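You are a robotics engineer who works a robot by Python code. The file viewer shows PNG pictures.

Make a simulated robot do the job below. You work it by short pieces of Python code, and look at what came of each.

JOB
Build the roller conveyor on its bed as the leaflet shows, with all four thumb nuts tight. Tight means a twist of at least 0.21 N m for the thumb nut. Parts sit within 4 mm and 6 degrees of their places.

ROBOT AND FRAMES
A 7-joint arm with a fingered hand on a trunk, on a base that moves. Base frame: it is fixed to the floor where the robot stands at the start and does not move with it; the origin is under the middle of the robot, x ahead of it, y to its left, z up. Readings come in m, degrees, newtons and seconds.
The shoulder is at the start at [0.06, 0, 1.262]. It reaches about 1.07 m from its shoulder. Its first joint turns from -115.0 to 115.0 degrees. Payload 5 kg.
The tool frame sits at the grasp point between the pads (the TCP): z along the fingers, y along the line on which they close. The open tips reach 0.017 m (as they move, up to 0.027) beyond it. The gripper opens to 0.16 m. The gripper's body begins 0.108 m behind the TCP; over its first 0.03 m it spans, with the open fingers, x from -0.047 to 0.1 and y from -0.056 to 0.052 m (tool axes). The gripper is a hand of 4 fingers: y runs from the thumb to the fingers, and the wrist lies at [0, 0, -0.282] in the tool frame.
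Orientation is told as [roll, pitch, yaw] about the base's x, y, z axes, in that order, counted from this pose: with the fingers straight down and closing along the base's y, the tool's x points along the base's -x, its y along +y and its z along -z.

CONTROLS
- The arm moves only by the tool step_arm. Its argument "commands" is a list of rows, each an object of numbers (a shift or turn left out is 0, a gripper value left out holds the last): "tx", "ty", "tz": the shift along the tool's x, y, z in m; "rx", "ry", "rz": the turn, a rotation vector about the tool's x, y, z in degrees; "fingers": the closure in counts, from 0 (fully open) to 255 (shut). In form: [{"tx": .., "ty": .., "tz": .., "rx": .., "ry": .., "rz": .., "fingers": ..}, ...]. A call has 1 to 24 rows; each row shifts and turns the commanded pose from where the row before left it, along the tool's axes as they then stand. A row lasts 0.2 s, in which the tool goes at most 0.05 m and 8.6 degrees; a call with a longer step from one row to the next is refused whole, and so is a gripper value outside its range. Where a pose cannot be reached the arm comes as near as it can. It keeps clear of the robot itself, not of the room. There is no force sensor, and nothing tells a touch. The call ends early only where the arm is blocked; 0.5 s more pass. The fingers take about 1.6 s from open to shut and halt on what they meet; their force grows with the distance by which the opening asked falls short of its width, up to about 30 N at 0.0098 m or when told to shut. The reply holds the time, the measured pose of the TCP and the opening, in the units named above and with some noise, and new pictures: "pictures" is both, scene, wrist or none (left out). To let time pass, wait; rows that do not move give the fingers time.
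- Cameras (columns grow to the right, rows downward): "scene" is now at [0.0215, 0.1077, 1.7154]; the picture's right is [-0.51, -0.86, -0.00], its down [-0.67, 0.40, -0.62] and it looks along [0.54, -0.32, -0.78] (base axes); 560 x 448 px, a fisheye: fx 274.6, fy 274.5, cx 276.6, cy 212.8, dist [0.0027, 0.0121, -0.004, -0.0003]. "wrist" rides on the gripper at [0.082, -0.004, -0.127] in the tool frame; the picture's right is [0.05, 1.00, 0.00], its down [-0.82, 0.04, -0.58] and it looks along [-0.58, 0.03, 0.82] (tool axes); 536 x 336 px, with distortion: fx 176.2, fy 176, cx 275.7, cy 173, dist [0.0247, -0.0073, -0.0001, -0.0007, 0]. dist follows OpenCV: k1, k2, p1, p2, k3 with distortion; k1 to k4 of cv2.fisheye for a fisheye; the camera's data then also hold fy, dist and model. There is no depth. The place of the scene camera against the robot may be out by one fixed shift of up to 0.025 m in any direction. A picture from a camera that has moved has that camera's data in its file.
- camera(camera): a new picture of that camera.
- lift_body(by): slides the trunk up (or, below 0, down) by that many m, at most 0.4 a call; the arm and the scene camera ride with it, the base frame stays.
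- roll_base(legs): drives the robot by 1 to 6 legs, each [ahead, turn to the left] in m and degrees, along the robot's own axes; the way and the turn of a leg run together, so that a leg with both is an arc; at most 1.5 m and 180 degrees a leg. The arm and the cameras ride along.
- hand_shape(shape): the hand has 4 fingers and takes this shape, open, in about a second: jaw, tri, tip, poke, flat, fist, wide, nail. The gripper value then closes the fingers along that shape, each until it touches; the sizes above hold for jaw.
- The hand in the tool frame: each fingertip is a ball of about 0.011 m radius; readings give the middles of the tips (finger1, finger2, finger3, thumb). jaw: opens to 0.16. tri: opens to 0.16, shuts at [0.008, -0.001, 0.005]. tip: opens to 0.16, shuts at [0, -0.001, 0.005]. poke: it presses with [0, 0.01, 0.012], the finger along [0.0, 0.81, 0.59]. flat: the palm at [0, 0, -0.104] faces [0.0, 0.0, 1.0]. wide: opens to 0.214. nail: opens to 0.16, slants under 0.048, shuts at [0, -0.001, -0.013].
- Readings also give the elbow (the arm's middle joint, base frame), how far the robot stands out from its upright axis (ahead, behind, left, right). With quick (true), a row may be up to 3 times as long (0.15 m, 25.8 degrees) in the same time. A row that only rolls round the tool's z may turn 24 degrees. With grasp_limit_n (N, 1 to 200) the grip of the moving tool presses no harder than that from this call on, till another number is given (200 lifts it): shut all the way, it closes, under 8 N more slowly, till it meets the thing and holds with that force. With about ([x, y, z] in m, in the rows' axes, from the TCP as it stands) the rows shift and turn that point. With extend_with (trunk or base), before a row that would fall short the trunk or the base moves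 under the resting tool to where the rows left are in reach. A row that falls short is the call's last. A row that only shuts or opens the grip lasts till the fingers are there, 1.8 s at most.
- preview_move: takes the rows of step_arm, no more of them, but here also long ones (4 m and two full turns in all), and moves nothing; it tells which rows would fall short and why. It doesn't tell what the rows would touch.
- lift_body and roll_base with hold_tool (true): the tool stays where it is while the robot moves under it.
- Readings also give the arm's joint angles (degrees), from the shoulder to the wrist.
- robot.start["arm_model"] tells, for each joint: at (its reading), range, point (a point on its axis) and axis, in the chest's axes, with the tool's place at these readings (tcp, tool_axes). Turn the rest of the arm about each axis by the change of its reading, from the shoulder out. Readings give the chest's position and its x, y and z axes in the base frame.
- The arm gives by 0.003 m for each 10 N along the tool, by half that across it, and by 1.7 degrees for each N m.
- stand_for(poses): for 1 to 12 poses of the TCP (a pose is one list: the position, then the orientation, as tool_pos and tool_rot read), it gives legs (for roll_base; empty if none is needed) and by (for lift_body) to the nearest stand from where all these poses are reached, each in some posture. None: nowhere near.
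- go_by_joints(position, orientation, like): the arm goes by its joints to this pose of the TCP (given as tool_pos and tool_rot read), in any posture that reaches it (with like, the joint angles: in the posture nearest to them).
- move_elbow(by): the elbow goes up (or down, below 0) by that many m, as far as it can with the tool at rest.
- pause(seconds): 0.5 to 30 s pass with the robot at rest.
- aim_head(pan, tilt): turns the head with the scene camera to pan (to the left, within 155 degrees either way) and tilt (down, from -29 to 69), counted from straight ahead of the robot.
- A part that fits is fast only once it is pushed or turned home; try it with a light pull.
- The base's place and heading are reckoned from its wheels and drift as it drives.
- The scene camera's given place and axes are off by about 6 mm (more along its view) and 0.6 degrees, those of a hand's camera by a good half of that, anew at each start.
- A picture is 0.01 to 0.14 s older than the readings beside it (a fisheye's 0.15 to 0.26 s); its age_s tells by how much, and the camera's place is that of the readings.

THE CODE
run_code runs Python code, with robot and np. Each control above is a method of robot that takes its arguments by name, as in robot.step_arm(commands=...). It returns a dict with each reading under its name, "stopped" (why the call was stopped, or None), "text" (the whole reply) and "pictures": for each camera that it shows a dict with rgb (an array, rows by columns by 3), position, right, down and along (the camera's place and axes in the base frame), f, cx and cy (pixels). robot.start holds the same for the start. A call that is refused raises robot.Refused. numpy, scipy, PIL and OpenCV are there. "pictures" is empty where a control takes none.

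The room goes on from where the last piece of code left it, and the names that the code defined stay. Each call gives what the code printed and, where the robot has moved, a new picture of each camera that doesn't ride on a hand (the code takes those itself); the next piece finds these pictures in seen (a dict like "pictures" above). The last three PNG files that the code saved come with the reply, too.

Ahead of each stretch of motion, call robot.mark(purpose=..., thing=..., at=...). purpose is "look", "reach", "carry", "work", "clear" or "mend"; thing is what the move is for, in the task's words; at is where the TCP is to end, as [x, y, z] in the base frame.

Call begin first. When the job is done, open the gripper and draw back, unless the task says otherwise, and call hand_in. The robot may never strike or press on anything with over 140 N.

Request:
begin()

```text
The code runs in /workdir/runs/start0.
clock: 0.0
tool_pos: [0.3093, -0.4002, 1.1348]
tool_rot: [0.0, 0.0, 0.0]
opening: 0.1601
shape: jaw
fingertips: [[0.0306, 0.0897, 0.0071], [0.0003, 0.0904, 0.0069], [-0.03, 0.0907, 0.0066], [-0.0004, -0.093, 0.0048]]
joint angles: [97.3, 19.9, 45.7, 113.1, -34.7, 63.2, -149.9]
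elbow: [0.0671, -0.1627, 1.6172]
trunk travel left (down, up): [-0.871, 0.119]
robot x, y, heading: [0.0022, -0.0013, -0.1]
stands out: [0.375, 0.302, 0.345, 0.508]
chest position: [0.0003, 0.0001, 1.2629]
chest axes: [[1.0, 0.0, 0.0], [0.0, 1.0, 0.0001], [0.0, -0.0001, 1.0]]
head pan, tilt: [-30.9, 51.4]
at 0 s; pictures: scene
```

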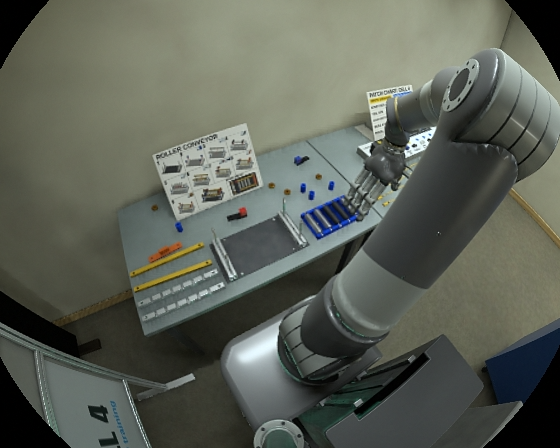

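```python
import json, cv2
from PIL import Image
for k,v in robot.start.items():
    if k not in('pictures','text'): print(k, v)
p=robot.start['pictures']['scene']
print({k:v for k,v in p.items() if k!='rgb'})
im=Image.fromarray(p['rgb'])
im.crop((100,90,440,350)).resize((1360,1040),Image.LANCZOS).save('s0.png')
r=robot.camera(camera='wrist')
print(r['text'])
w=r['pictures']['wrist']
print({k:v for k,v in w.items() if k!='rgb'})
Image.fromarray(w['rgb']).resize((1072,672),Image.LANCZOS).save('w0.png')
```

```text
stopped None
clock 0.0
tool_pos [0.3093, -0.4002, 1.1348]
tool_rot [0.0, 0.0, 0.0]
opening 0.1601
shape jaw
fingertips [[0.0306, 0.0897, 0.0071], [0.0003, 0.0904, 0.0069], [-0.03, 0.0907, 0.0066], [-0.0004, -0.093, 0.0048]]
joint angles [97.3, 19.9, 45.7, 113.1, -34.7, 63.2, -149.9]
elbow [0.0671, -0.1627, 1.6172]
trunk travel left (down, up) [-0.871, 0.119]
robot x, y, heading [0.0022, -0.0013, -0.1]
stands out [0.375, 0.302, 0.345, 0.508]
chest position [0.0003, 0.0001, 1.2629]
chest axes [[1.0, 0.0, 0.0], [0.0, 1.0, 0.0001], [0.0, -0.0001, 1.0]]
head pan, tilt [-30.9, 51.4]
arm_model {'at': [97.26, 19.89, 45.71, 113.12, -34.69, 63.24, -149.87], 'range': [[-112.0, 112.0], [-18.0, 155.0], [-147.0, 147.0], [2.0, 147.0], [-164.0, 164.0], [-164.0, 164.0], [-172.0, 172.0]], 'point': [[0.06, 0.0001, -0.0999], [0.06, 0.0001, 0.0001], [0.055, -0.0391, 0.1092], [0.0681, -0.1598, 0.3545], [0.151, -0.2527, 0.3111], [0.3097, -0.3997, 0.154], [0.3097, -0.3997, 0.084]], 'axis': [[0.0, -0.0001, -1.0], [0.992, -0.1263, 0.0], [-0.043, -0.3375, 0.9404], [0.7777, 0.5795, 0.2435], [0.5937, -0.5497, -0.5877], [0.7488, 0.4341, -0.5008], [-0.0004, -0.0006, -1.0]], 'slides': [False, False, False, False, False, False, False], 'tcp': [0.3096, -0.3999, -0.1278], 'tool_axes': [[-1.0, 0.0003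, 0.0004], [0.0003, 1.0, -0.0006], [-0.0004, -0.0006, -1.0]]}
{'position': array([0.0215, 0.1077, 1.7154]), 'right': array([-5.137e-01, -8.580e-01, -1.000e-04]), 'down': array([-0.6702,  0.4013, -0.6244]), 'along': array([ 0.5357, -0.3207, -0.7811]), 'f': 274.6, 'cx': 276.6, 'cy': 212.8, 'fy': 274.5, 'dist': array([ 0.0027,  0.0121, -0.004 , -0.0003]), 'model': 'fisheye', 'age_s': 0.229}
taken
{'position': array([ 0.2269, -0.4033,  1.2624]), 'right': array([-5.050e-02,  9.987e-01, -4.000e-04]), 'down': array([0.8156, 0.0414, 0.5772]), 'along': array([ 0.5765,  0.0288, -0.8166]), 'f': 176.2, 'cx': 275.7, 'cy': 173.0, 'fy': 176.0, 'dist': array([ 0.0247, -0.0073, -0.0001, -0.0007,  0.    ]), 'model': 'radial', 'age_s': 0.035}
at 0 s; pictures: s0.png, w0.png
```

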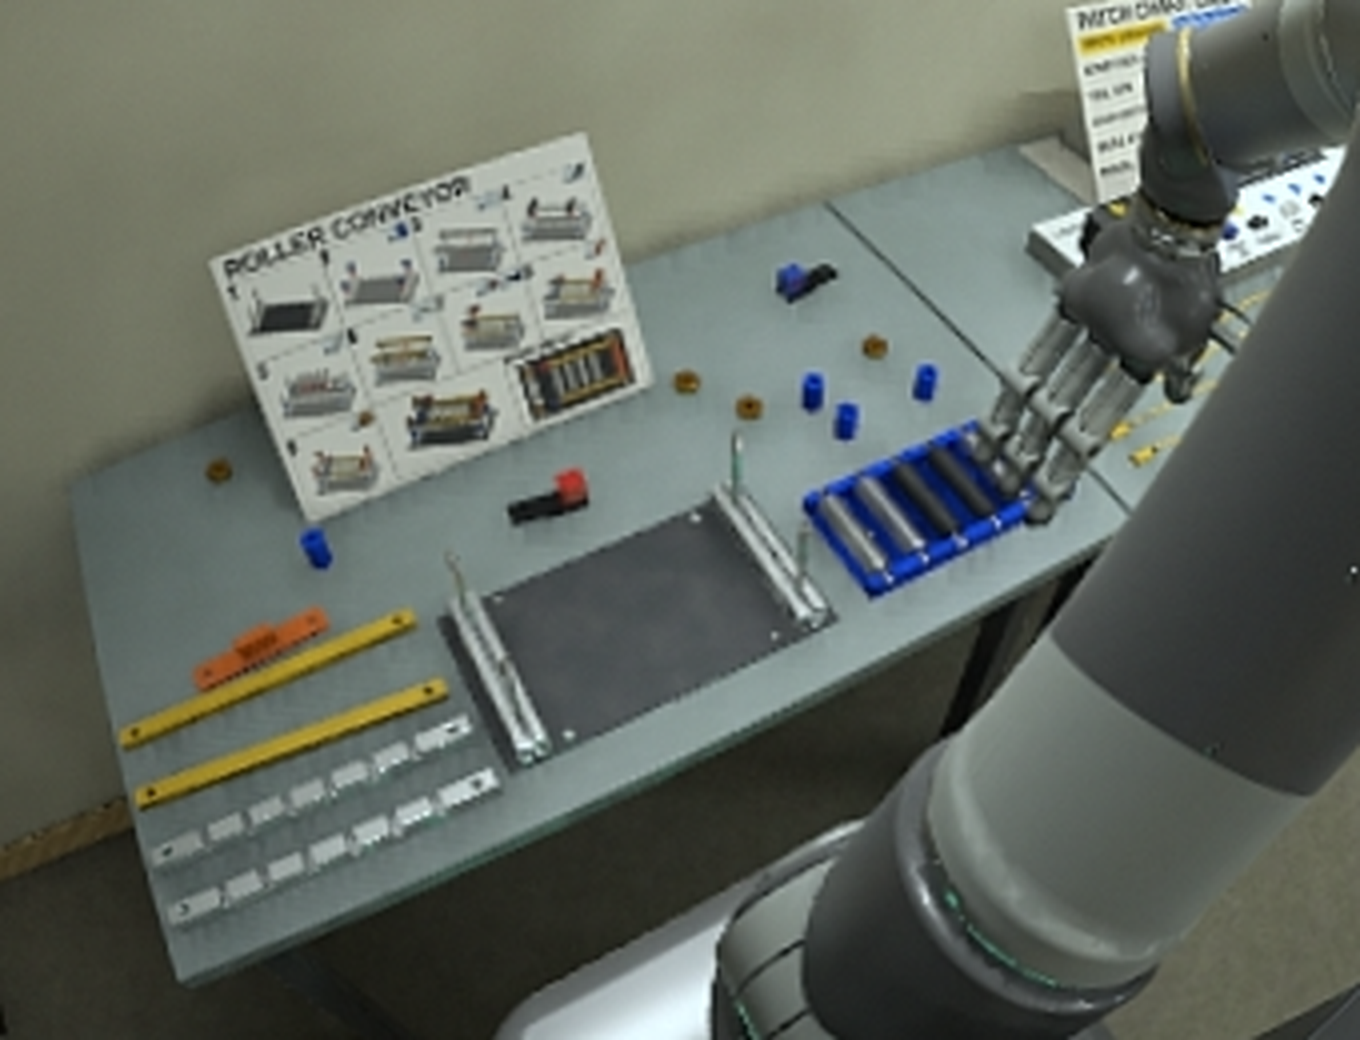

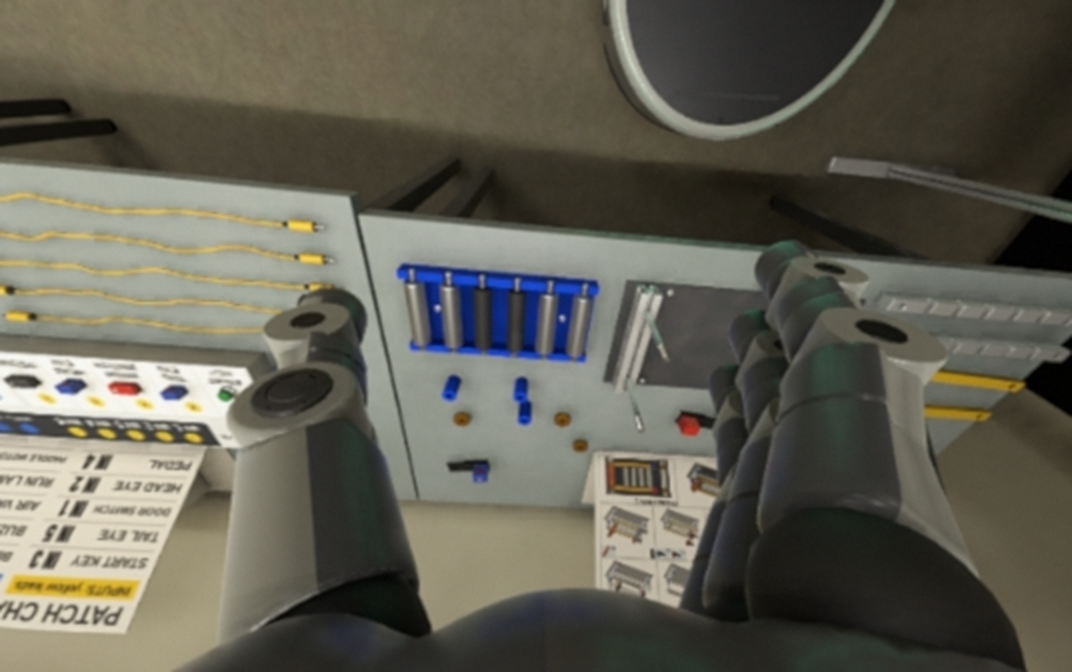

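```python
from scipy.spatial.transform import Rotation as Rot
import time
def camR(p):
    R=np.array([p['right'],p['down'],p['along']],float).T
    u,s,vt=np.linalg.svd(R); return u@vt
def Kmat(p): return np.array([[p['f'],0,p['cx']],[0,p.get('fy',p['f']),p['cy']],[0,0,1.]])
def rays(p,uv):
    uv=np.array(uv,float).reshape(-1,1,2)
    if p['model']=='fisheye':
        n=cv2.fisheye.undistortPoints(uv,Kmat(p),np.array(p['dist'],float))
    else:
        n=cv2.undistortPointsIter(uv,Kmat(p),np.array(p['dist'],float),None,None,(3,50,1e-9))
    n=n.reshape(-1,2); d=np.c_[n,np.ones(len(n))]; d/=np.linalg.norm(d,axis=1)[:,None]
    return d@camR(p).T
def proj(p,X):
    X=np.array(X,float).reshape(-1,3); c=(X-p['position'])@camR(p)
    if p['model']=='fisheye':
        r=np.hypot(c[:,0],c[:,1]); th=np.arctan2(r,c[:,2]); k=p['dist']
        td=th*(1+k[0]*th**2+k[1]*th**4+k[2]*th**6+k[3]*th**8)
        s=td/np.maximum(r,1e-12); x=c[:,0]*s; y=c[:,1]*s
    else:
        z=np.maximum(c[:,2],1e-4); a=c[:,0]/z; b=c[:,1]/z; r2=a*a+b*b; k=p['dist']
        r2c=np.minimum(r2,4.5)
        f=1+k[0]*r2c+k[1]*r2c**2+k[4]*r2c**3
        x=a*f+2*k[2]*a*b+k[3]*(r2+2*a*a); y=b*f+k[2]*(r2+2*b*b)+2*k[3]*a*b
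    return np.c_[p['f']*x+p['cx'],p.get('fy',p['f'])*y+p['cy']]
def onz(p,uv,z):
    d=rays(p,uv); t=(z-p['position'][2])/d[:,2]; return p['position']+d*t[:,None]
def tri(obs):
    A=np.zeros((3,3));b=np.zeros(3);L=[]
    for p,uv in obs:
        d=rays(p,uv)[0]; M=np.eye(3)-np.outer(d,d); A+=M; b+=M@p['position']; L.append((M,p['position']))
    X=np.linalg.solve(A,b); return X,[float(np.linalg.norm(M@(X-o))) for M,o in L]
def snap(cam,n=4):
    ims=[]
    for i in range(n):
        p=robot.camera(camera=cam)['pictures'][cam]; ims.append(p['rgb'].astype(np.float32))
    p=dict(p); p['rgb']=np.clip(np.mean(ims,0)+.5,0,255).astype(np.uint8); return p
def crop(p,box,s,name,grid=0):
    im=Image.fromarray(p['rgb']).crop(box); im=im.resize((im.width*s,im.height*s),Image.BICUBIC)
    im.save(name)
S0=snap('scene',8); W0=snap('wrist',8)
def sc(u,v): return (100+(u+.5)/4-.5,90+(v+.5)/4-.5)
def wc(u,v): return ((u+.5)/2-.5,(v+.5)/2-.5)
np.set_printoptions(precision=4,suppress=True,linewidth=150)
for n,a,b in [('nutA',(686,381),(580,445)),('nutB',(749,406),(562,419)),('nutC',(875,346),(462,418)),('red',(571,483),(688,426)),('blue',(790,277),(481,472)),('screw',(775,635),(670,293)),('screw2',(696,517),(641,380)),('studtop',(737,433),(641,430)),('studtop2',(805,528),(666,360))]:
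    print(n,*tri([(S0,sc(*a)),(W0,wc(*b))]))
crop(S0,(145,115,275,230),9,'s0.png')
```

```text
nutA [ 0.788  -0.3221  0.8109] [0.006657698601771044, 0.0066576986017711165]
nutB [ 0.7161 -0.3625  0.8121] [0.007088941529963512, 0.007088941529963333]
nutC [ 0.7291 -0.5491  0.8051] [0.00669492471393998, 0.006694924713940166]
red [ 0.7036 -0.1364  0.8303] [0.007702866317471379, 0.007702866317471548]
blue [ 0.8747 -0.5217  0.8179] [0.007115543826253207, 0.007115543826253203]
screw [ 0.4492 -0.2262  0.8158] [0.006219654138224911, 0.006219654138224816]
screw2 [ 0.614  -0.2342  0.8109] [0.0055250568536409144, 0.005525056853640843]
studtop [ 0.592  -0.2665  0.9423] [0.006263949156839003, 0.006263949156838939]
studtop2 [ 0.4692 -0.2609  0.9428] [0.003602874392404886, 0.003602874392404887]
at 0 s; pictures: s0.png
```

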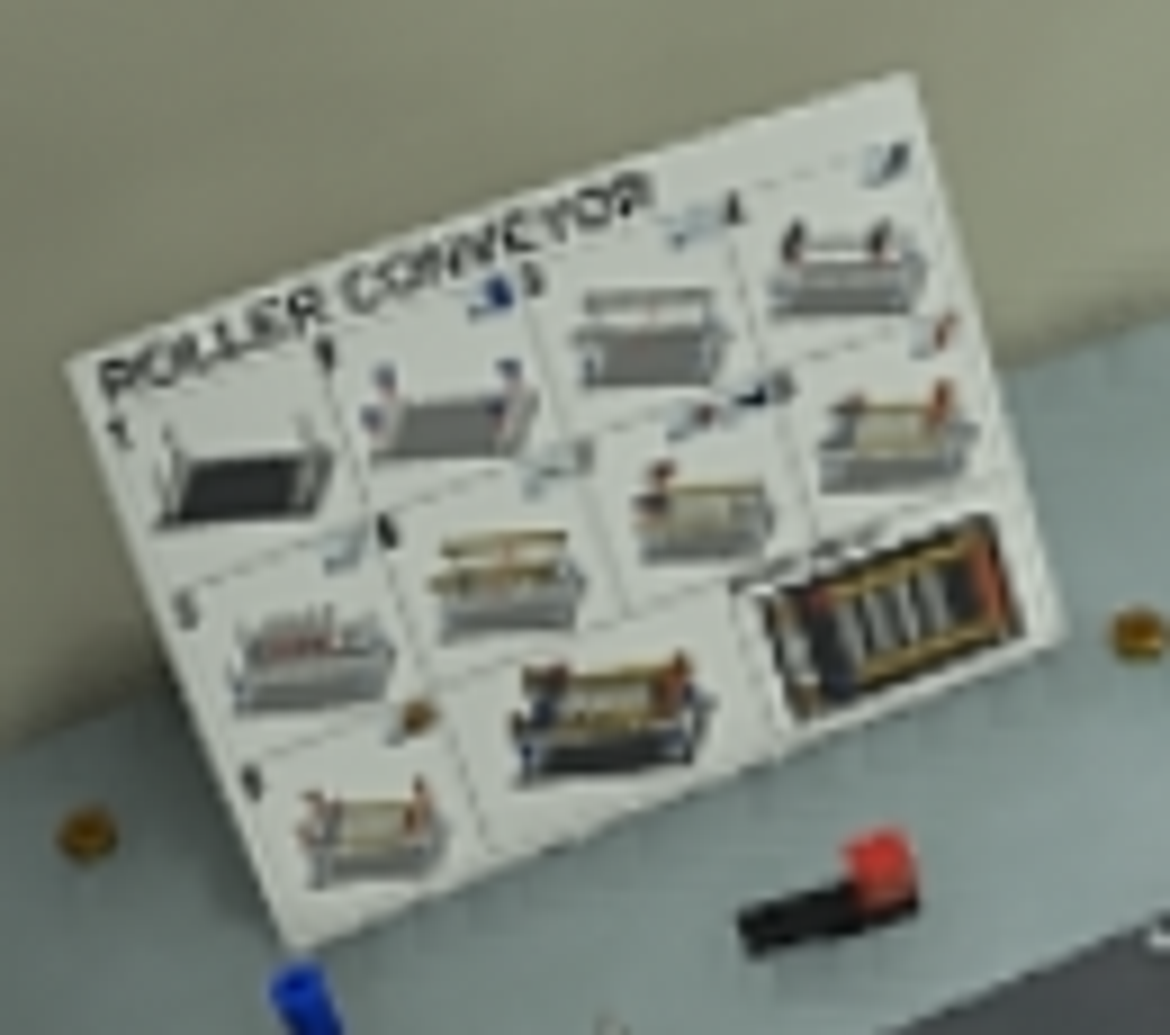

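```python
from PIL import ImageDraw
def ortho(p,x0,x1,y0,y1,z,res,name=None,grid=0.05,pts=None):
    # picture up = +x, left = +y
    xs=np.arange(x1,x0,-res); ys=np.arange(y1,y0,-res)
    X,Y=np.meshgrid(xs,ys,indexing='ij'); P=np.c_[X.ravel(),Y.ravel(),np.full(X.size,z)]
    uv=proj(p,P).astype(np.float32).reshape(len(xs),len(ys),2)
    im=cv2.remap(p['rgb'],uv[...,0],uv[...,1],cv2.INTER_CUBIC)
    I=Image.fromarray(im); d=ImageDraw.Draw(I)
    if grid:
        for gx in np.arange(np.ceil(x0/grid-1e-6)*grid,x1,grid):
            for gy in np.arange(np.ceil(y0/grid-1e-6)*grid,y1,grid):
                u=(y1-gy)/res;v=(x1-gx)/res; d.line([u-3,v,u+3,v],fill=(255,0,255)); d.line([u,v-3,u,v+3],fill=(255,0,255))
            d.text((2,(x1-gx)/res-5),'%.3f'%gx,fill=(255,255,0))
        for gy in np.arange(np.ceil(y0/grid-1e-6)*grid,y1,grid): d.text(((y1-gy)/res-14,2),'%.3f'%gy,fill=(255,255,0))
    if name: I.save(name)
    return I
ortho(S0,0.3,1.05,-0.75,0.55,0.805,0.001,'o0.png')
ortho(W0,0.3,1.05,-0.75,0.55,0.805,0.001,'o1.png')
print(onz(S0,[sc(307,527),sc(653,385)],0.80))
print(onz(S0,[sc(208,258),sc(583,131)],1.08))
```

```text
[[ 0.8324  0.1307  0.8   ]
 [ 0.8197 -0.2957  0.8   ]]
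[[ 0.969   0.1197  1.08  ]
 [ 0.9482 -0.2923  1.08  ]]
at 0 s; pictures: o0.png, o1.png
```

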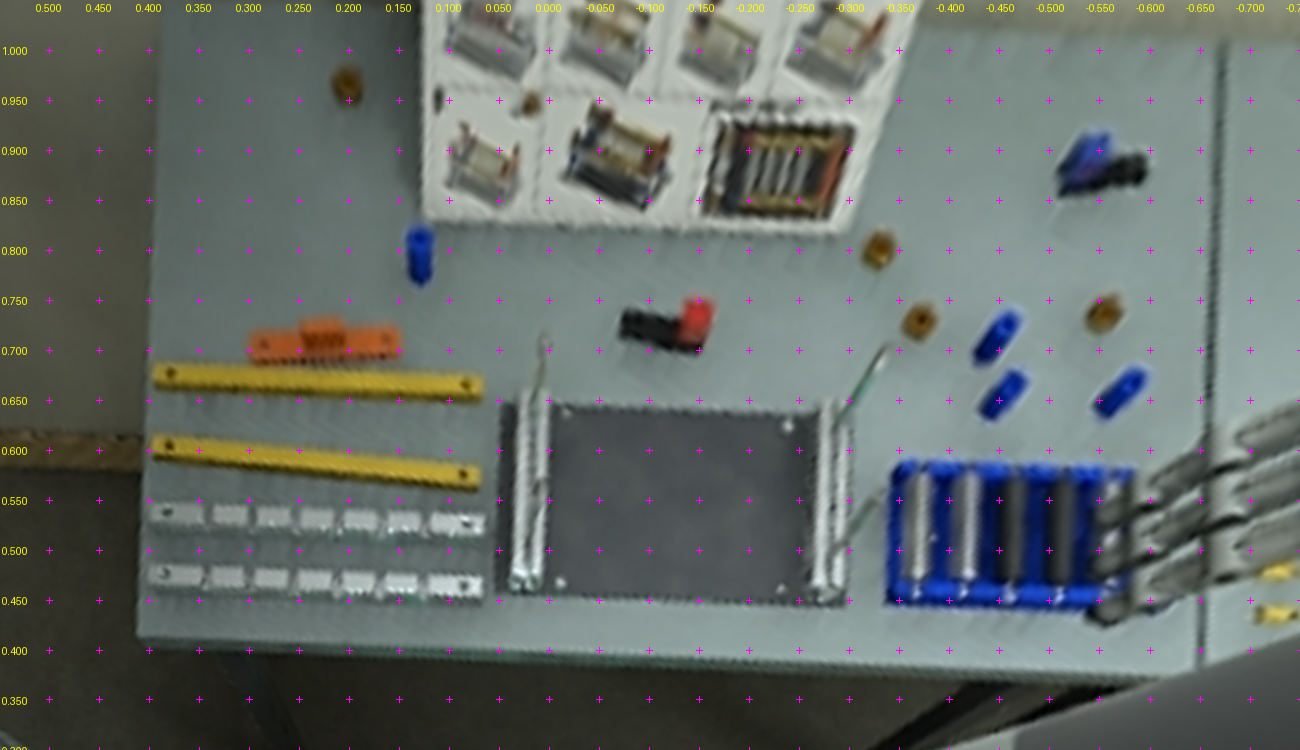

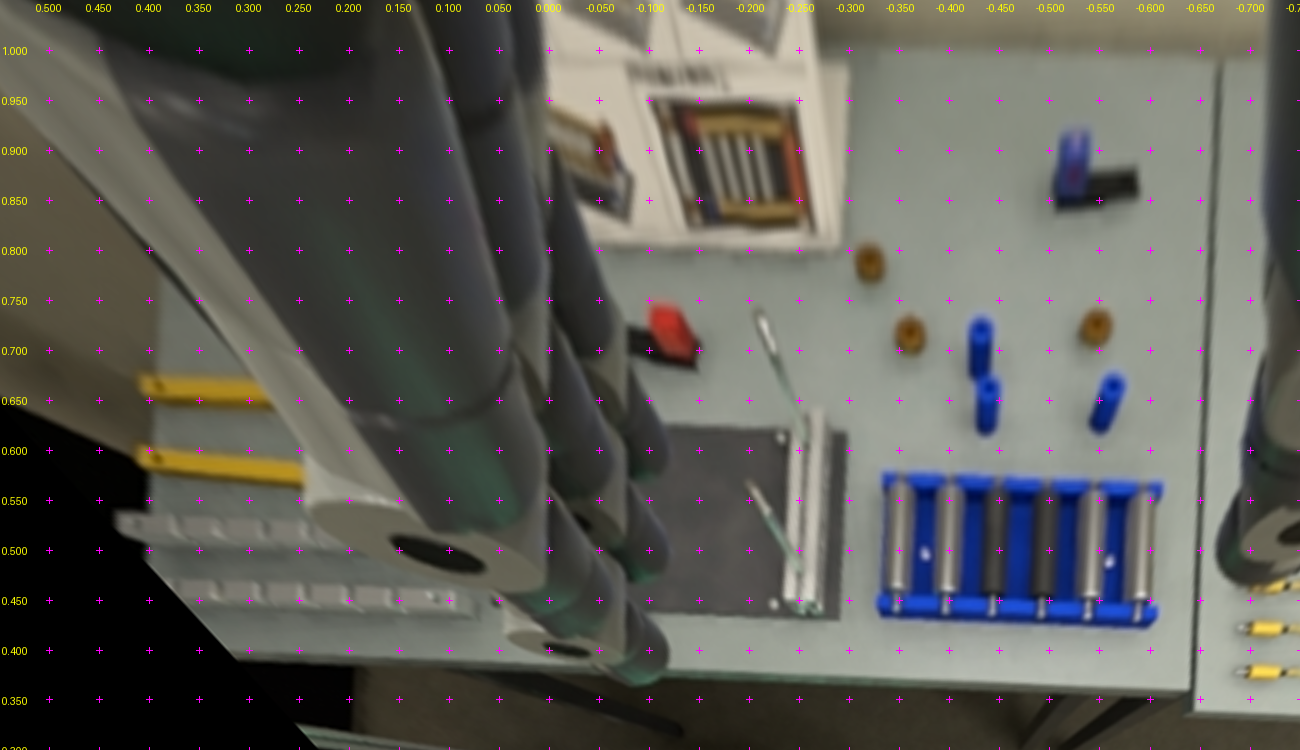

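```python
r=robot.camera(camera='wrist'); print({k:v for k,v in r.items() if k!='pictures'})
R0=np.diag([-1.,1,-1])
def rpy2R(rpy): return Rot.from_euler('xyz',rpy,degrees=True).as_matrix()@R0
def R2rpy(R): return Rot.from_matrix(R@R0.T).as_euler('xyz',degrees=True)
AM=robot.start['arm_model']
def fk(q):
    T=np.eye(4); pts=[]
    for i in range(7):
        a=np.array(AM['axis'][i]);a/=np.linalg.norm(a);p=np.array(AM['point'][i])
        pts.append(T[:3,:3]@p+T[:3,3])
        R=Rot.from_rotvec(a*np.radians(q[i]-AM['at'][i])).as_matrix(); M=np.eye(4);M[:3,:3]=R;M[:3,3]=p-R@p; T=T@M
    return T[:3,:3]@np.array(AM['tcp'])+T[:3,3], T[:3,:3]@np.array(AM['tool_axes']).T, np.array(pts)
print(fk([0,30,0,90,0,60,0]))
P=[[0.77,0.13,0.83,0,0,0],[0.62,-0.55,0.83,0,0,0],[0.945,0.2,0.81,0,0,0],[0.86,-0.55,0.82,0,0,0],[0.465,0.02,0.97,0,0,0],[0.46,-0.26,0.97,0,0,0],[0.5,-0.59,0.83,0,0,90],[0.455,0.235,0.81,0,0,90]]
print(robot.stand_for(poses=P)['text'])
print(robot.stand_for(poses=P[:2]+P[4:])['text'])
ortho(S0,-0.3,1.05,-0.75,0.75,0.0,0.0015,'o0.png',grid=0.1)
ortho(W0,-0.3,1.05,-0.95,0.75,0.0,0.0015,'o1.png',grid=0.1)
crop(S0,(100,250,420,448),4,'s0.png')
```

```text
{'stopped': None, 'text': 'taken', 'taken': ''}
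(array([ 0.6947,  0.0613, -0.1181]), array([[ 0.4042,  0.8995,  0.1663],
       [ 0.8749, -0.4332,  0.2165],
       [ 0.2668,  0.058 , -0.962 ]]), array([[ 0.06  ,  0.0001, -0.0999],
       [ 0.06  ,  0.0001,  0.0001],
       [ 0.1181,  0.0001,  0.1006],
       [ 0.2877,  0.0001,  0.3154],
       [ 0.4164,  0.0002,  0.2867],
       [ 0.6479,  0.0002,  0.153 ],
       [ 0.6596,  0.0154,  0.0857]]))
legs: None
by: None
legs: [[0.0, -26.6], [0.1677, 0.0], [0.0, 26.6]]
by: -0.2
at 0 s; pictures: scene, o0.png, o1.png, s0.png
```

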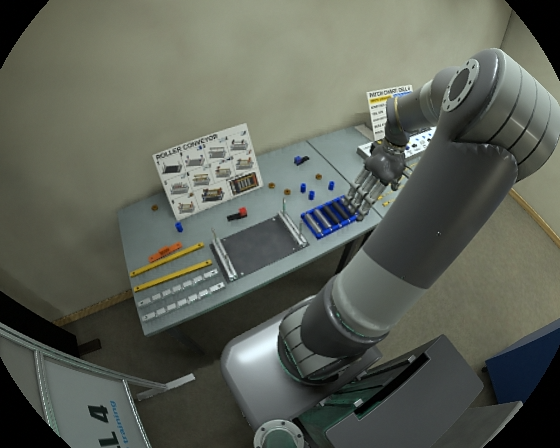

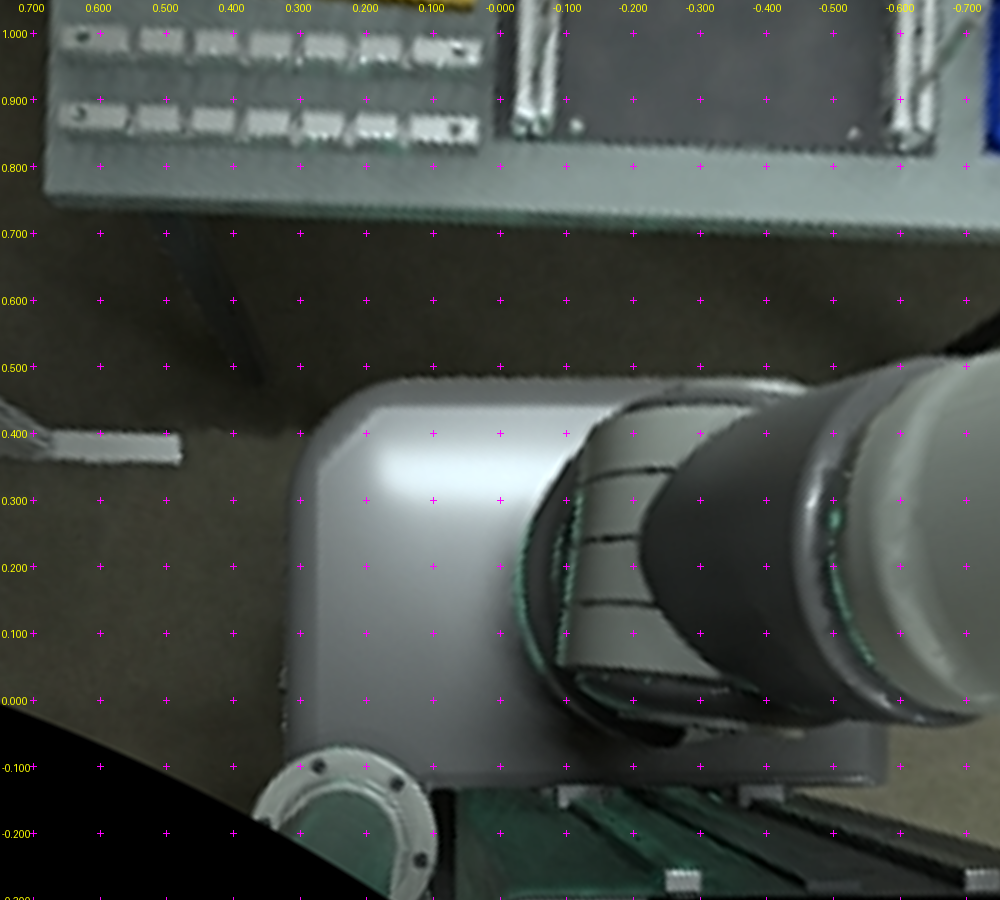

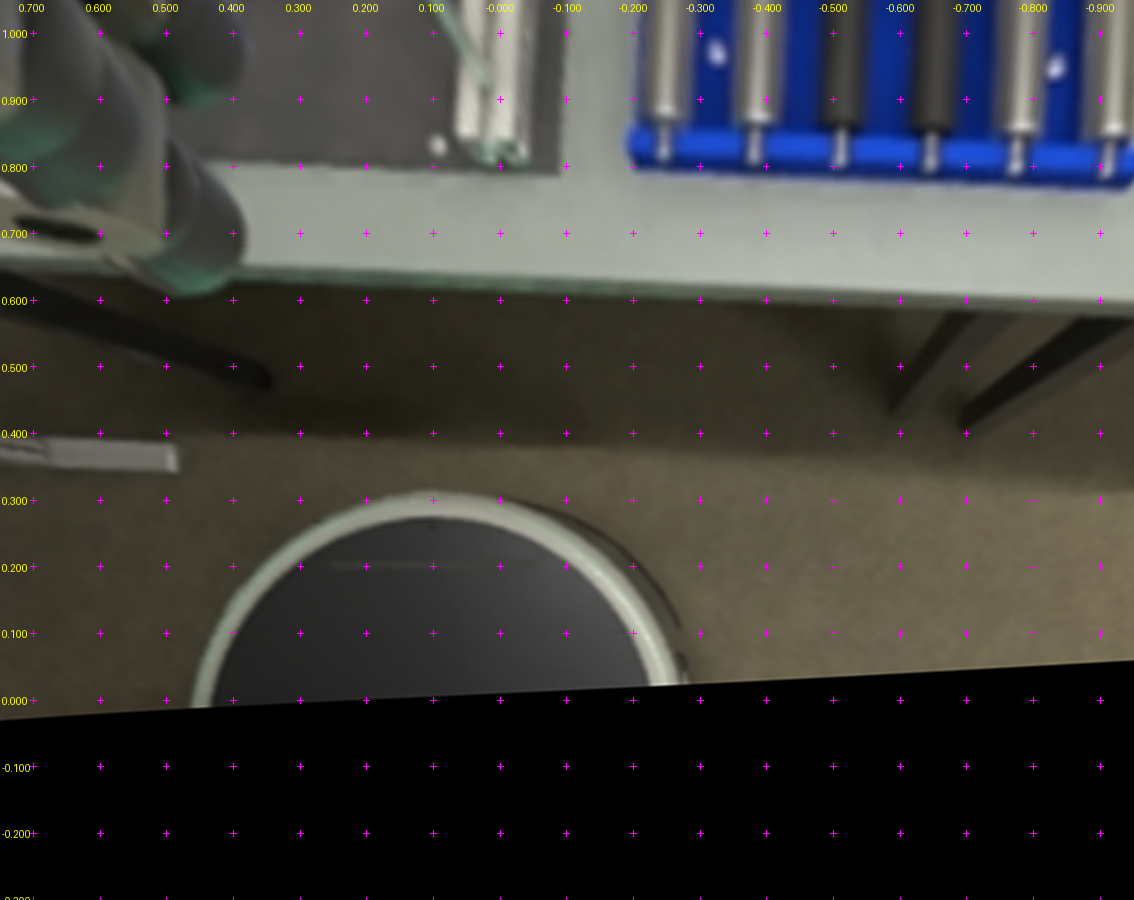

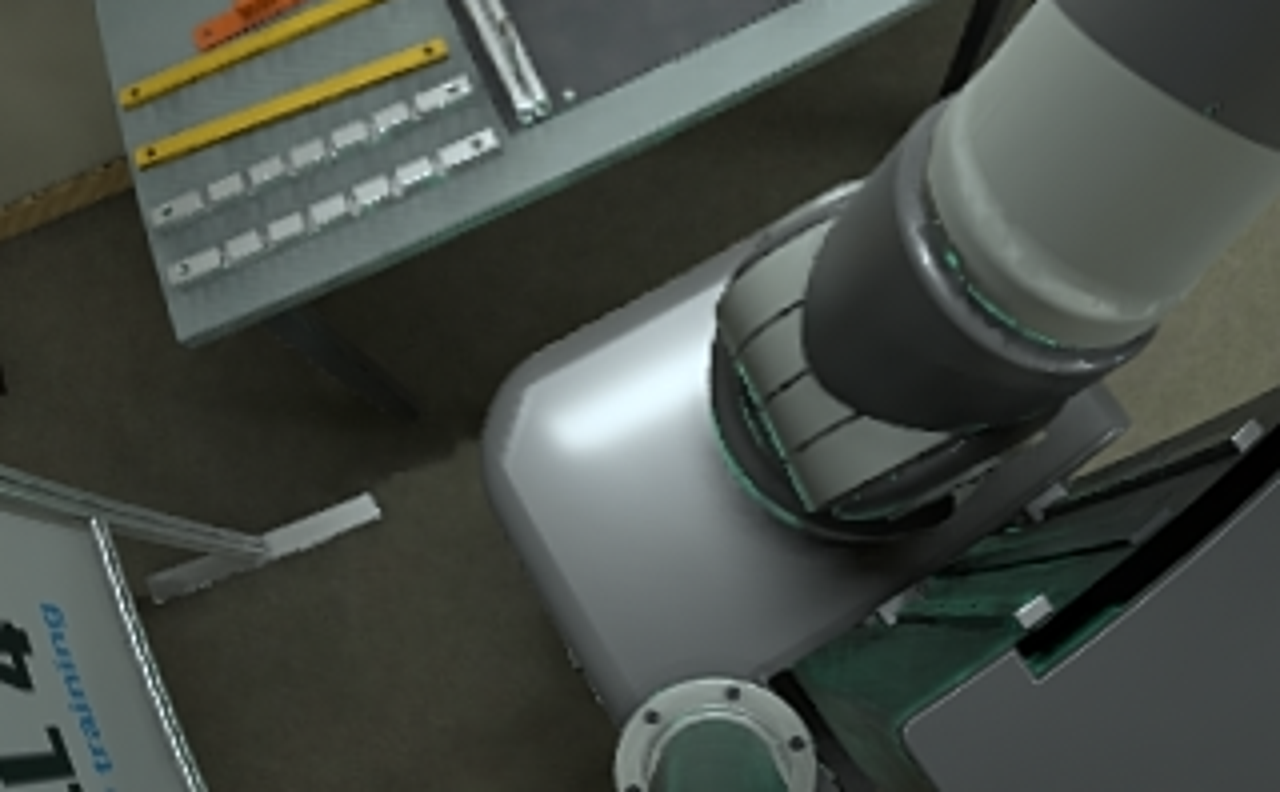

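```python
class St: pass
G=St()
G.p=np.array(robot.start['tool_pos']); G.R=rpy2R(robot.start['tool_rot']); G.last=robot.start; G.f=0
def rows_from(p,R,poses):
    rows=[]
    for ps in poses:
        p2,R2=ps[0],ps[1]
        t=R.T@(np.array(p2)-p); rv=np.degrees(Rot.from_matrix(R.T@R2).as_rotvec())
        row=dict(tx=float(t[0]),ty=float(t[1]),tz=float(t[2]),rx=float(rv[0]),ry=float(rv[1]),rz=float(rv[2]))
        if len(ps)>2 and ps[2] is not None: row['fingers']=float(ps[2])
        rows.append(row); p=np.array(p2);R=R2
    return rows
def prev(wps):
    r=robot.preview_move(commands=rows_from(G.p,G.R,[(np.array(w[:3]),rpy2R(w[3:6])) for w in wps]))
    return r['text']
off=np.array([0.095,-0.055,0,0,0,0])
for w in [[0.62,-0.55,0.83,0,0,0],[0.72,-0.545,0.81,0,0,0],[0.465,0.02,0.84,0,0,0],[0.465,0.02,1.0,0,0,0],[0.465,0.02,0.95,0,0,90],[0.465,0.02,0.95,0,0,-90],[0.455,0.235,0.81,0,0,90],[0.455,0.235,0.81,0,0,-90],[0.77,0.13,0.83,0,0,0]]:
    w=np.array(w)-off
    print(w, prev([[0.45,-0.3,1.1,0,0,0],list(w[:2])+[1.05]+list(w[3:]),w]))
```

```text
[ 0.525 -0.495  0.83   0.     0.     0.   ] every row is in reach
fingertips at the last pose, as now bent (base frame): [[0.495, -0.405, 0.823], [0.525, -0.405, 0.823], [0.555, -0.405, 0.823], [0.525, -0.587, 0.826]]
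[ 0.625 -0.49   0.81   0.     0.     0.   ] every row is in reach
fingertips at the last pose, as now bent (base frame): [[0.595, -0.4, 0.803], [0.625, -0.4, 0.803], [0.655, -0.4, 0.803], [0.625, -0.582, 0.806]]
[0.37  0.075 0.84  0.    0.    0.   ] every row is in reach
fingertips at the last pose, as now bent (base frame): [[0.34, 0.165, 0.832], [0.37, 0.165, 0.832], [0.4, 0.165, 0.832], [0.37, -0.017, 0.835]]
[0.37  0.075 1.    0.    0.    0.   ] every row is in reach
fingertips at the last pose, as now bent (base frame): [[0.34, 0.165, 0.992], [0.37, 0.165, 0.992], [0.4, 0.165, 0.992], [0.37, -0.017, 0.995]]
[ 0.37   0.075  0.95   0.     0.    90.   ] every row is in reach
fingertips at the last pose, as now bent (base frame): [[0.28, 0.045, 0.942], [0.28, 0.075, 0.942], [0.28, 0.105, 0.942], [0.462, 0.075, 0.945]]
[  0.37    0.075   0.95    0.      0.    -90.   ] every row is in reach
fingertips at the last pose, as now bent (base frame): [[0.46, 0.105, 0.942], [0.46, 0.075, 0.942], [0.46, 0.045, 0.942], [0.278, 0.075, 0.945]]
[ 0.36  0.29  0.81  0.    0.   90.  ] every row is in reach
fingertips at the last pose, as now bent (base frame): [[0.27, 0.26, 0.802], [0.27, 0.29, 0.802], [0.27, 0.32, 0.802], [0.452, 0.29, 0.805]]
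[  0.36   0.29   0.81   0.     0.   -90.  ] every row is in reach
fingertips at the last pose, as now bent (base frame): [[0.45, 0.32, 0.802], [0.45, 0.29, 0.802], [0.45, 0.26, 0.802], [0.268, 0.29, 0.805]]
[0.675 0.185 0.83  0.    0.    0.   ] every row is in reach
fingertips at the last pose, as now bent (base frame): [[0.645, 0.275, 0.822], [0.675, 0.275, 0.822], [0.705, 0.275, 0.822], [0.675, 0.093, 0.825]]
at 0 s; pictures: scene
```

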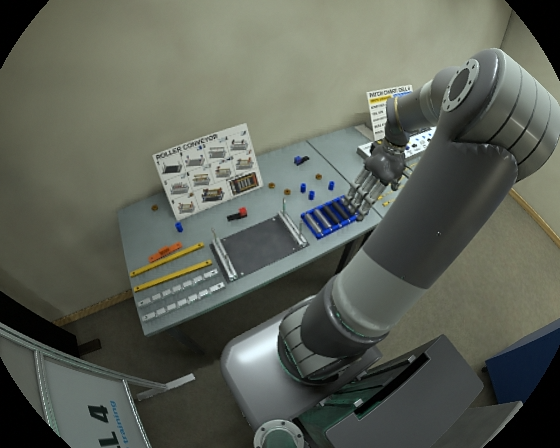

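```python
def upd(r,show=True):
    G.last=r
    if show:
        print('t',r['clock'],'pos',r['tool_pos'],'rot',r['tool_rot'],'open',r['opening'],'stop',r['stopped'])
        print('  q',r['joint angles'],'base',r['robot x, y, heading'],'chest',r['chest position'])
        print('  tips',r['fingertips'])
    return r
def resync(r=None):
    r=r or G.last; G.p=np.array(r['tool_pos']); G.R=rpy2R(r['tool_rot'])
robot.mark(purpose='reach',thing='work stand at the conveyor bed',at=[0.403,-0.452,1.135])
r=upd(robot.roll_base(legs=[[0.03,-40],[0.05,0],[0.03,40]])); print(r['text'])
r=upd(robot.hand_shape(shape='tri')); resync()
W1=snap('wrist',6); S1=snap('scene',6)
crop(W1,(0,0,536,336),2,'w0.png')
```

```text
t 4.8 pos [0.4031, -0.454, 1.1345] rot [0.0, 0.0, 0.0] open 0.1601 stop None
  q [97.1, 19.9, 45.6, 113.0, -34.7, 63.3, -149.9] base [0.0943, -0.0506, -0.0] chest [0.0943, -0.0536, 1.2617]
  tips [[0.0306, 0.0897, 0.0071], [0.0004, 0.0897, 0.0058], [-0.0302, 0.0901, 0.0063], [-0.0004, -0.093, 0.0048]]
clock: 4.8
tool_pos: [0.4031, -0.454, 1.1345]
tool_rot: [0.0, 0.0, 0.0]
opening: 0.1601
shape: jaw
fingertips: [[0.0306, 0.0897, 0.0071], [0.0004, 0.0897, 0.0058], [-0.0302, 0.0901, 0.0063], [-0.0004, -0.093, 0.0048]]
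joint angles: [97.1, 19.9, 45.6, 113.0, -34.7, 63.3, -149.9]
elbow: [0.1627, -0.2137, 1.6155]
trunk travel left (down, up): [-0.871, 0.119]
robot x, y, heading: [0.0943, -0.0506, -0.0]
stands out: [0.376, 0.302, 0.345, 0.508]
chest position: [0.0943, -0.0536, 1.2617]
chest axes: [[1.0, -0.0002, 0.0], [0.0002, 1.0, 0.0001], [0.0, -0.0001, 1.0]]
head pan, tilt: [-30.9, 51.4]
t 5.7 pos [0.4029, -0.4542, 1.1345] rot [0.0, 0.0, -0.1] open 0.1601 stop None
  q [97.1, 19.9, 45.6, 113.0, -34.7, 63.3, -149.9] base [0.0943, -0.0506, -0.1] chest [0.0943, -0.0536, 1.2617]
  tips [[0.0306, 0.0897, 0.0071], [0.0004, 0.0897, 0.0058], [-0.0304, 0.1228, -0.0131], [-0.0005, -0.0934, 0.0037]]
at 6 s; pictures: scene, w0.png
```

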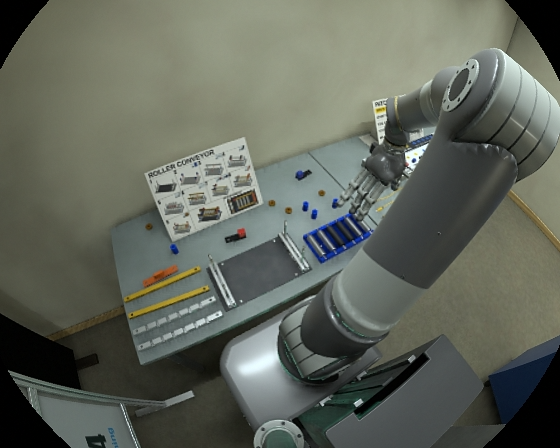

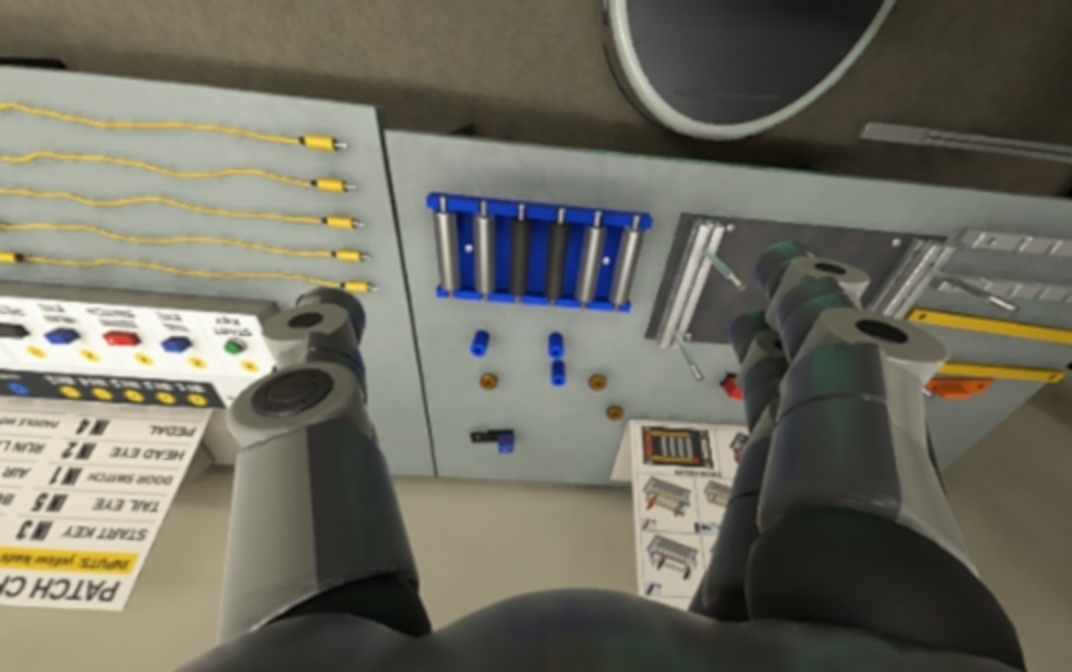

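```python
from scipy.spatial.transform import Slerp
def WP(p,rot=None,v=0.045,f=None,b=0.04):
    if rot is not None and not (isinstance(rot,np.ndarray) and rot.shape==(3,3)): rot=rpy2R(rot)
    return dict(p=np.array(p,float),R=rot,v=v,f=f,b=b)
def plan(wps,acc=0.018,wmax=8.0):
    P=[G.p.copy()];Rs=[G.R.copy()];V=[None];F=[G.f];B=[0]
    for w in wps:
        P.append(w['p']);Rs.append(w['R'] if w['R'] is not None else Rs[-1]);V.append(w['v']);F.append(w['f'] if w['f'] is not None else F[-1]);B.append(w['b'])
    n=len(P)-1; L=[np.linalg.norm(P[i+1]-P[i]) for i in range(n)]
    RR=Rot.from_matrix(np.array(Rs)); sl=Slerp(np.arange(n+1),RR)
    ang=[np.degrees((RR[i].inv()*RR[i+1]).magnitude()) for i in range(n)]
    us=np.concatenate([np.linspace(i,i+1,max(12,int(L[i]/0.0005),int(ang[i]/0.2)),endpoint=False) for i in range(n)]+[[n]])
    pts=np.array([np.interp(us,np.arange(n+1),np.array(P)[:,k]) for k in range(3)]).T
    for i in range(1,n):
        if L[i-1]<1e-6 or L[i]<1e-6 or B[i]<=0: continue
        a=min(B[i]/L[i-1],0.5 if i>1 else 0.9); c=min(B[i]/L[i],0.5 if i<n-1 else 0.9)
        A=P[i]+(P[i-1]-P[i])*a; C=P[i]+(P[i+1]-P[i])*c
        m=(us>i-a)&(us<i+c); u=us[m]; t=np.where(u<i,0.5*(u-(i-a))/a,0.5+0.5*(u-i)/c)[:,None]
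        pts[m]=(1-t)**2*A+2*t*(1-t)*P[i]+t*t*C
    rr=sl(us); dl=np.linalg.norm(np.diff(pts,axis=0),axis=1); da=np.degrees((rr[:-1].inv()*rr[1:]).magnitude())
    ds=np.maximum(np.maximum(dl,da/wmax*0.045),1e-7)
    seg=np.minimum(us[:-1].astype(int),n-1); vl=np.array([V[s+1] for s in seg])
    v=np.r_[vl,vl[-1]]; v[0]=min(v[0],0.004); v[-1]=min(v[-1],0.002)
    for i in range(1,len(v)): v[i]=min(v[i],np.sqrt(v[i-1]**2+2*acc*ds[i-1]))
    for i in range(len(v)-2,-1,-1): v[i]=min(v[i],np.sqrt(v[i+1]**2+2*acc*ds[i]))
    T=np.r_[0,np.cumsum(ds/(0.5*(v[1:]+v[:-1])))]; N=max(1,int(np.ceil(T[-1]-0.05)))
    tt=np.linspace(0,T[-1],N+1)[1:]; uu=np.clip(np.interp(tt,T,us),0,n)
    pp=np.array([np.interp(tt,T,pts[:,k]) for k in range(3)]).T
    ff=np.interp(uu,np.arange(n+1),F); chg=any(abs(f-F[0])>1e-9 for f in F)
    return [(pp[i],sl([uu[i]]).as_matrix()[0],(round(float(ff[i])) if chg else None)) for i in range(N)]
def run(poses,show=True,**kw):
    r=None
    for i in range(0,len(poses),24):
        ch=poses[i:i+24]
        r=robot.step_arm(commands=rows_from(G.p,G.R,ch),**kw)
        G.p=np.array(ch[-1][0]);G.R=ch[-1][1]
        fs=[c[2] for c in ch if len(c)>2 and c[2] is not None]
        if fs: G.f=fs[-1]
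        G.last=r
        if r['stopped'] or 'short' in r['text']:
            print('!!',r['text']); resync(r); break
    upd(r,show)
    if show: print('  rows',len(poses),'meas-cmd mm',np.round((np.array(r['tool_pos'])-G.p)*1000,1),'deg',np.round(np.degrees(Rot.from_matrix(rpy2R(r['tool_rot'])@G.R.T).as_rotvec()),2))
    return r
def go(*wps,acc=0.018,**kw): return run(plan(wps,acc=acc),**kw)
def chk(*wps):
    ps=plan(wps); k=max(1,int(np.ceil(len(ps)/24))); ps2=ps[k-1::k]
    if ps2[-1] is not ps[-1]: ps2=ps2[:-1]+[ps[-1]]
    print(len(ps),'rows:',robot.preview_move(commands=rows_from(G.p,G.R,ps2))['text'])
V={}
def look(name,n=4,save=True):
    p=snap('wrist',n); p['tp']=np.array(G.last['tool_pos']); p['tR']=rpy2R(G.last['tool_rot']); p['cp']=G.p.copy(); p['cR']=G.R.copy(); p['tips']=np.array(G.last['fingertips']); V[name]=p
    if save: crop(p,(0,0,536,336),2,'w_%s.png'%name)
    return p
V['w1']=W1; W1['tp']=G.p.copy(); W1['tR']=G.R.copy()
robot.mark(purpose='look',thing='leaflet',at=[0.79,-0.19,0.985])
go(WP([0.60,-0.27,1.05],[0,-10,0]))
look('a1')
```

```text
t 8.0 pos [0.5997, -0.2706, 1.0496] rot [0.0, -9.8, -0.2] open 0.1601 stop None
  q [65.2, 27.2, 42.8, 120.1, -35.9, 38.2, -105.5] base [0.0943, -0.0506, -0.1] chest [0.0942, -0.0536, 1.2617]
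  tips [[0.0291, 0.0901, 0.0058], [0.0004, 0.0897, 0.0058], [-0.0304, 0.1228, -0.0131], [-0.0005, -0.0934, 0.0037]]
  rows 9 meas-cmd mm [-0.3 -0.6 -0.4] deg [ 0.   0.2 -0.2]
at 8 s; pictures: scene, w_a1.png
```

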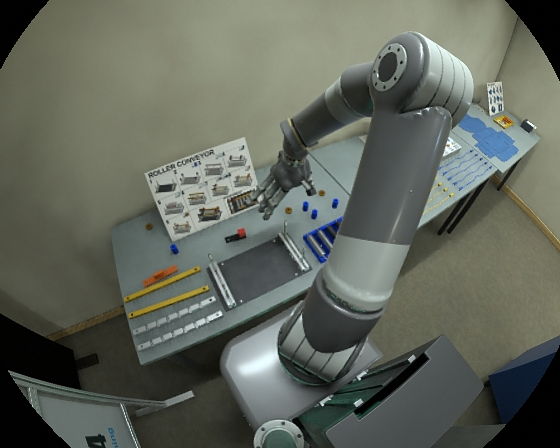

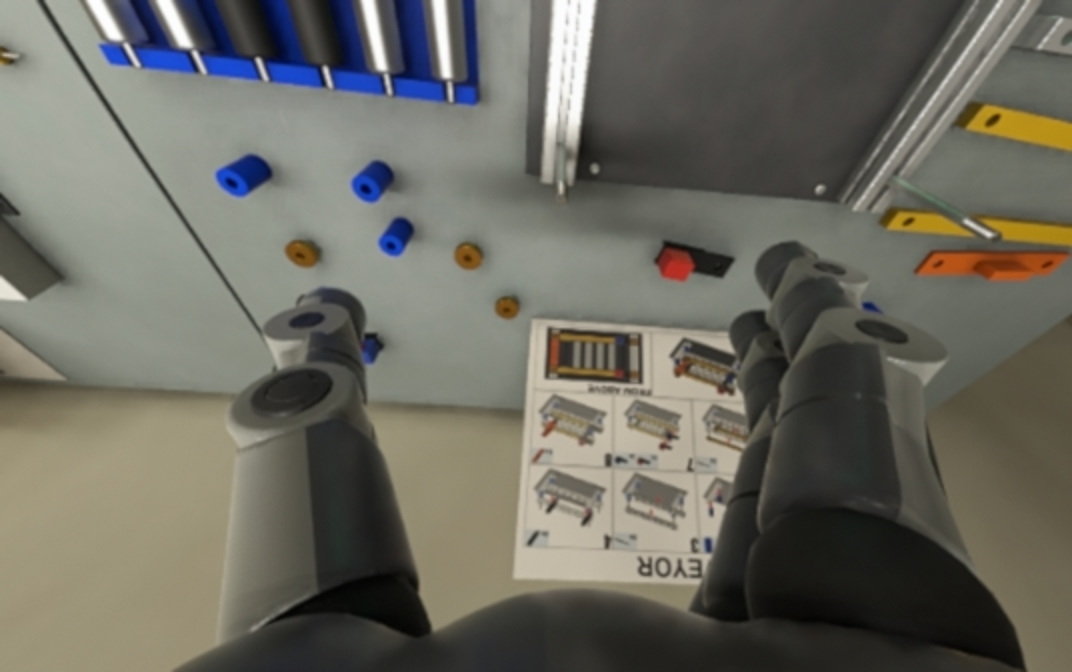

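```python
a1=V['a1']
print('BR',*tri([(a1,wc(531,318)),(W1,wc(630,420)),(W0,wc(595,450))]))
print('TR',*tri([(a1,wc(514,578)),(S0,sc(583,131))]))
for n,a,b,c in [('nutA',(507,307),(614,412),(580,445)),('nutB',(468,256),(597,381),(562,419)),('nutC',(302,253),(488,380),(462,418)),('screw2',(594,168),None,(641,380)),('studFR',(563,200),(699,378),(641,430)),('sp1',(232,181),(478,349),(450,394)),('sp2',(367,187),(556,352),(521,395)),('sp3',(391,244),(559,379),(525,417))]:
    print(n,*tri([(a1,wc(*a)),(W0,wc(*c))]+([(W1,wc(*b))] if b else [])))
```

```text
BR [ 0.7969 -0.289   0.8091] [0.0006123370811937887, 0.0018548708399054755, 0.0018763277027420413]
TR [ 0.9664 -0.2973  1.0648] [0.0038916577699673388, 0.003891657769967471]
nutA [ 0.7811 -0.3203  0.8084] [0.0001433645324153714, 9.306596895624566e-05, 0.00011070138432741102]
nutB [ 0.7095 -0.3605  0.8088] [0.00036050259402393834, 0.0001563584881306961, 0.0004989685859179383]
nutC [ 0.7161 -0.5442  0.8092] [0.0004485607188600589, 0.0004644628189628285, 0.0001805122926471788]
screw2 [ 0.6128 -0.2312  0.8036] [0.0005773206542873331, 0.000577320654287396]
studFR [ 0.5908 -0.2635  0.9342] [0.0006391929591822359, 0.0008609305998859102, 0.0008614265878825402]
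sp1 [ 0.629  -0.5494  0.8396] [0.00029207784367456165, 0.0010706976939763551, 0.0009027829014478992]
sp2 [ 0.6286 -0.4345  0.8374] [0.000534662242475961, 0.0015918318600010542, 0.0019068544815285416]
sp3 [ 0.6823 -0.4276  0.8367] [0.0018662573426626893, 0.0027726216975986363, 0.0015153197422677765]
at 8 s; pictures: none, as the robot has not moved
```

```python
go(WP([0.805,-0.195,0.972],[0,-25,0]))
p=look('a2',8,save=False)
def leaf(p,name,res=0.0003,u0=-0.02,u1=0.45,v0=-0.02,v1=0.32,BR=np.array([0.797,-0.289,0.805]),up=np.array([0.505,-0.015,0.863])):
    lf=np.array([0.03,1,0.]);lf/=np.linalg.norm(lf)
    us=np.arange(u1,u0,-res);vs=np.arange(v1,v0,-res);Vv,U=np.meshgrid(vs,us,indexing='ij')
    P=BR+U.reshape(-1,1)*lf+Vv.reshape(-1,1)*up
    uv=proj(p,P).astype(np.float32).reshape(len(vs),len(us),2)
    im=cv2.remap(p['rgb'],uv[...,0],uv[...,1],cv2.INTER_LANCZOS4)
    im=cv2.addWeighted(im,1.8,cv2.GaussianBlur(im,(0,0),0.0013/res),-0.8,0)
    Image.fromarray(im).save(name)
leaf(p,'l1.png',res=0.00025,u1=0.28)
```

```text
t 10.1 pos [0.8052, -0.1944, 0.9705] rot [0.1, -25.1, -0.4] open 0.1601 stop None
  q [34.0, 45.1, 24.8, 102.3, -44.2, 16.5, -76.4] base [0.0943, -0.0506, -0.1] chest [0.0941, -0.0534, 1.2617]
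  tips [[0.0291, 0.0901, 0.0058], [0.0004, 0.0897, 0.0058], [-0.0304, 0.1228, -0.0131], [-0.0005, -0.0934, 0.0037]]
  rows 8 meas-cmd mm [ 0.2  0.6 -1.5] deg [ 0.09 -0.1  -0.36]
at 10 s; pictures: scene, l1.png
```

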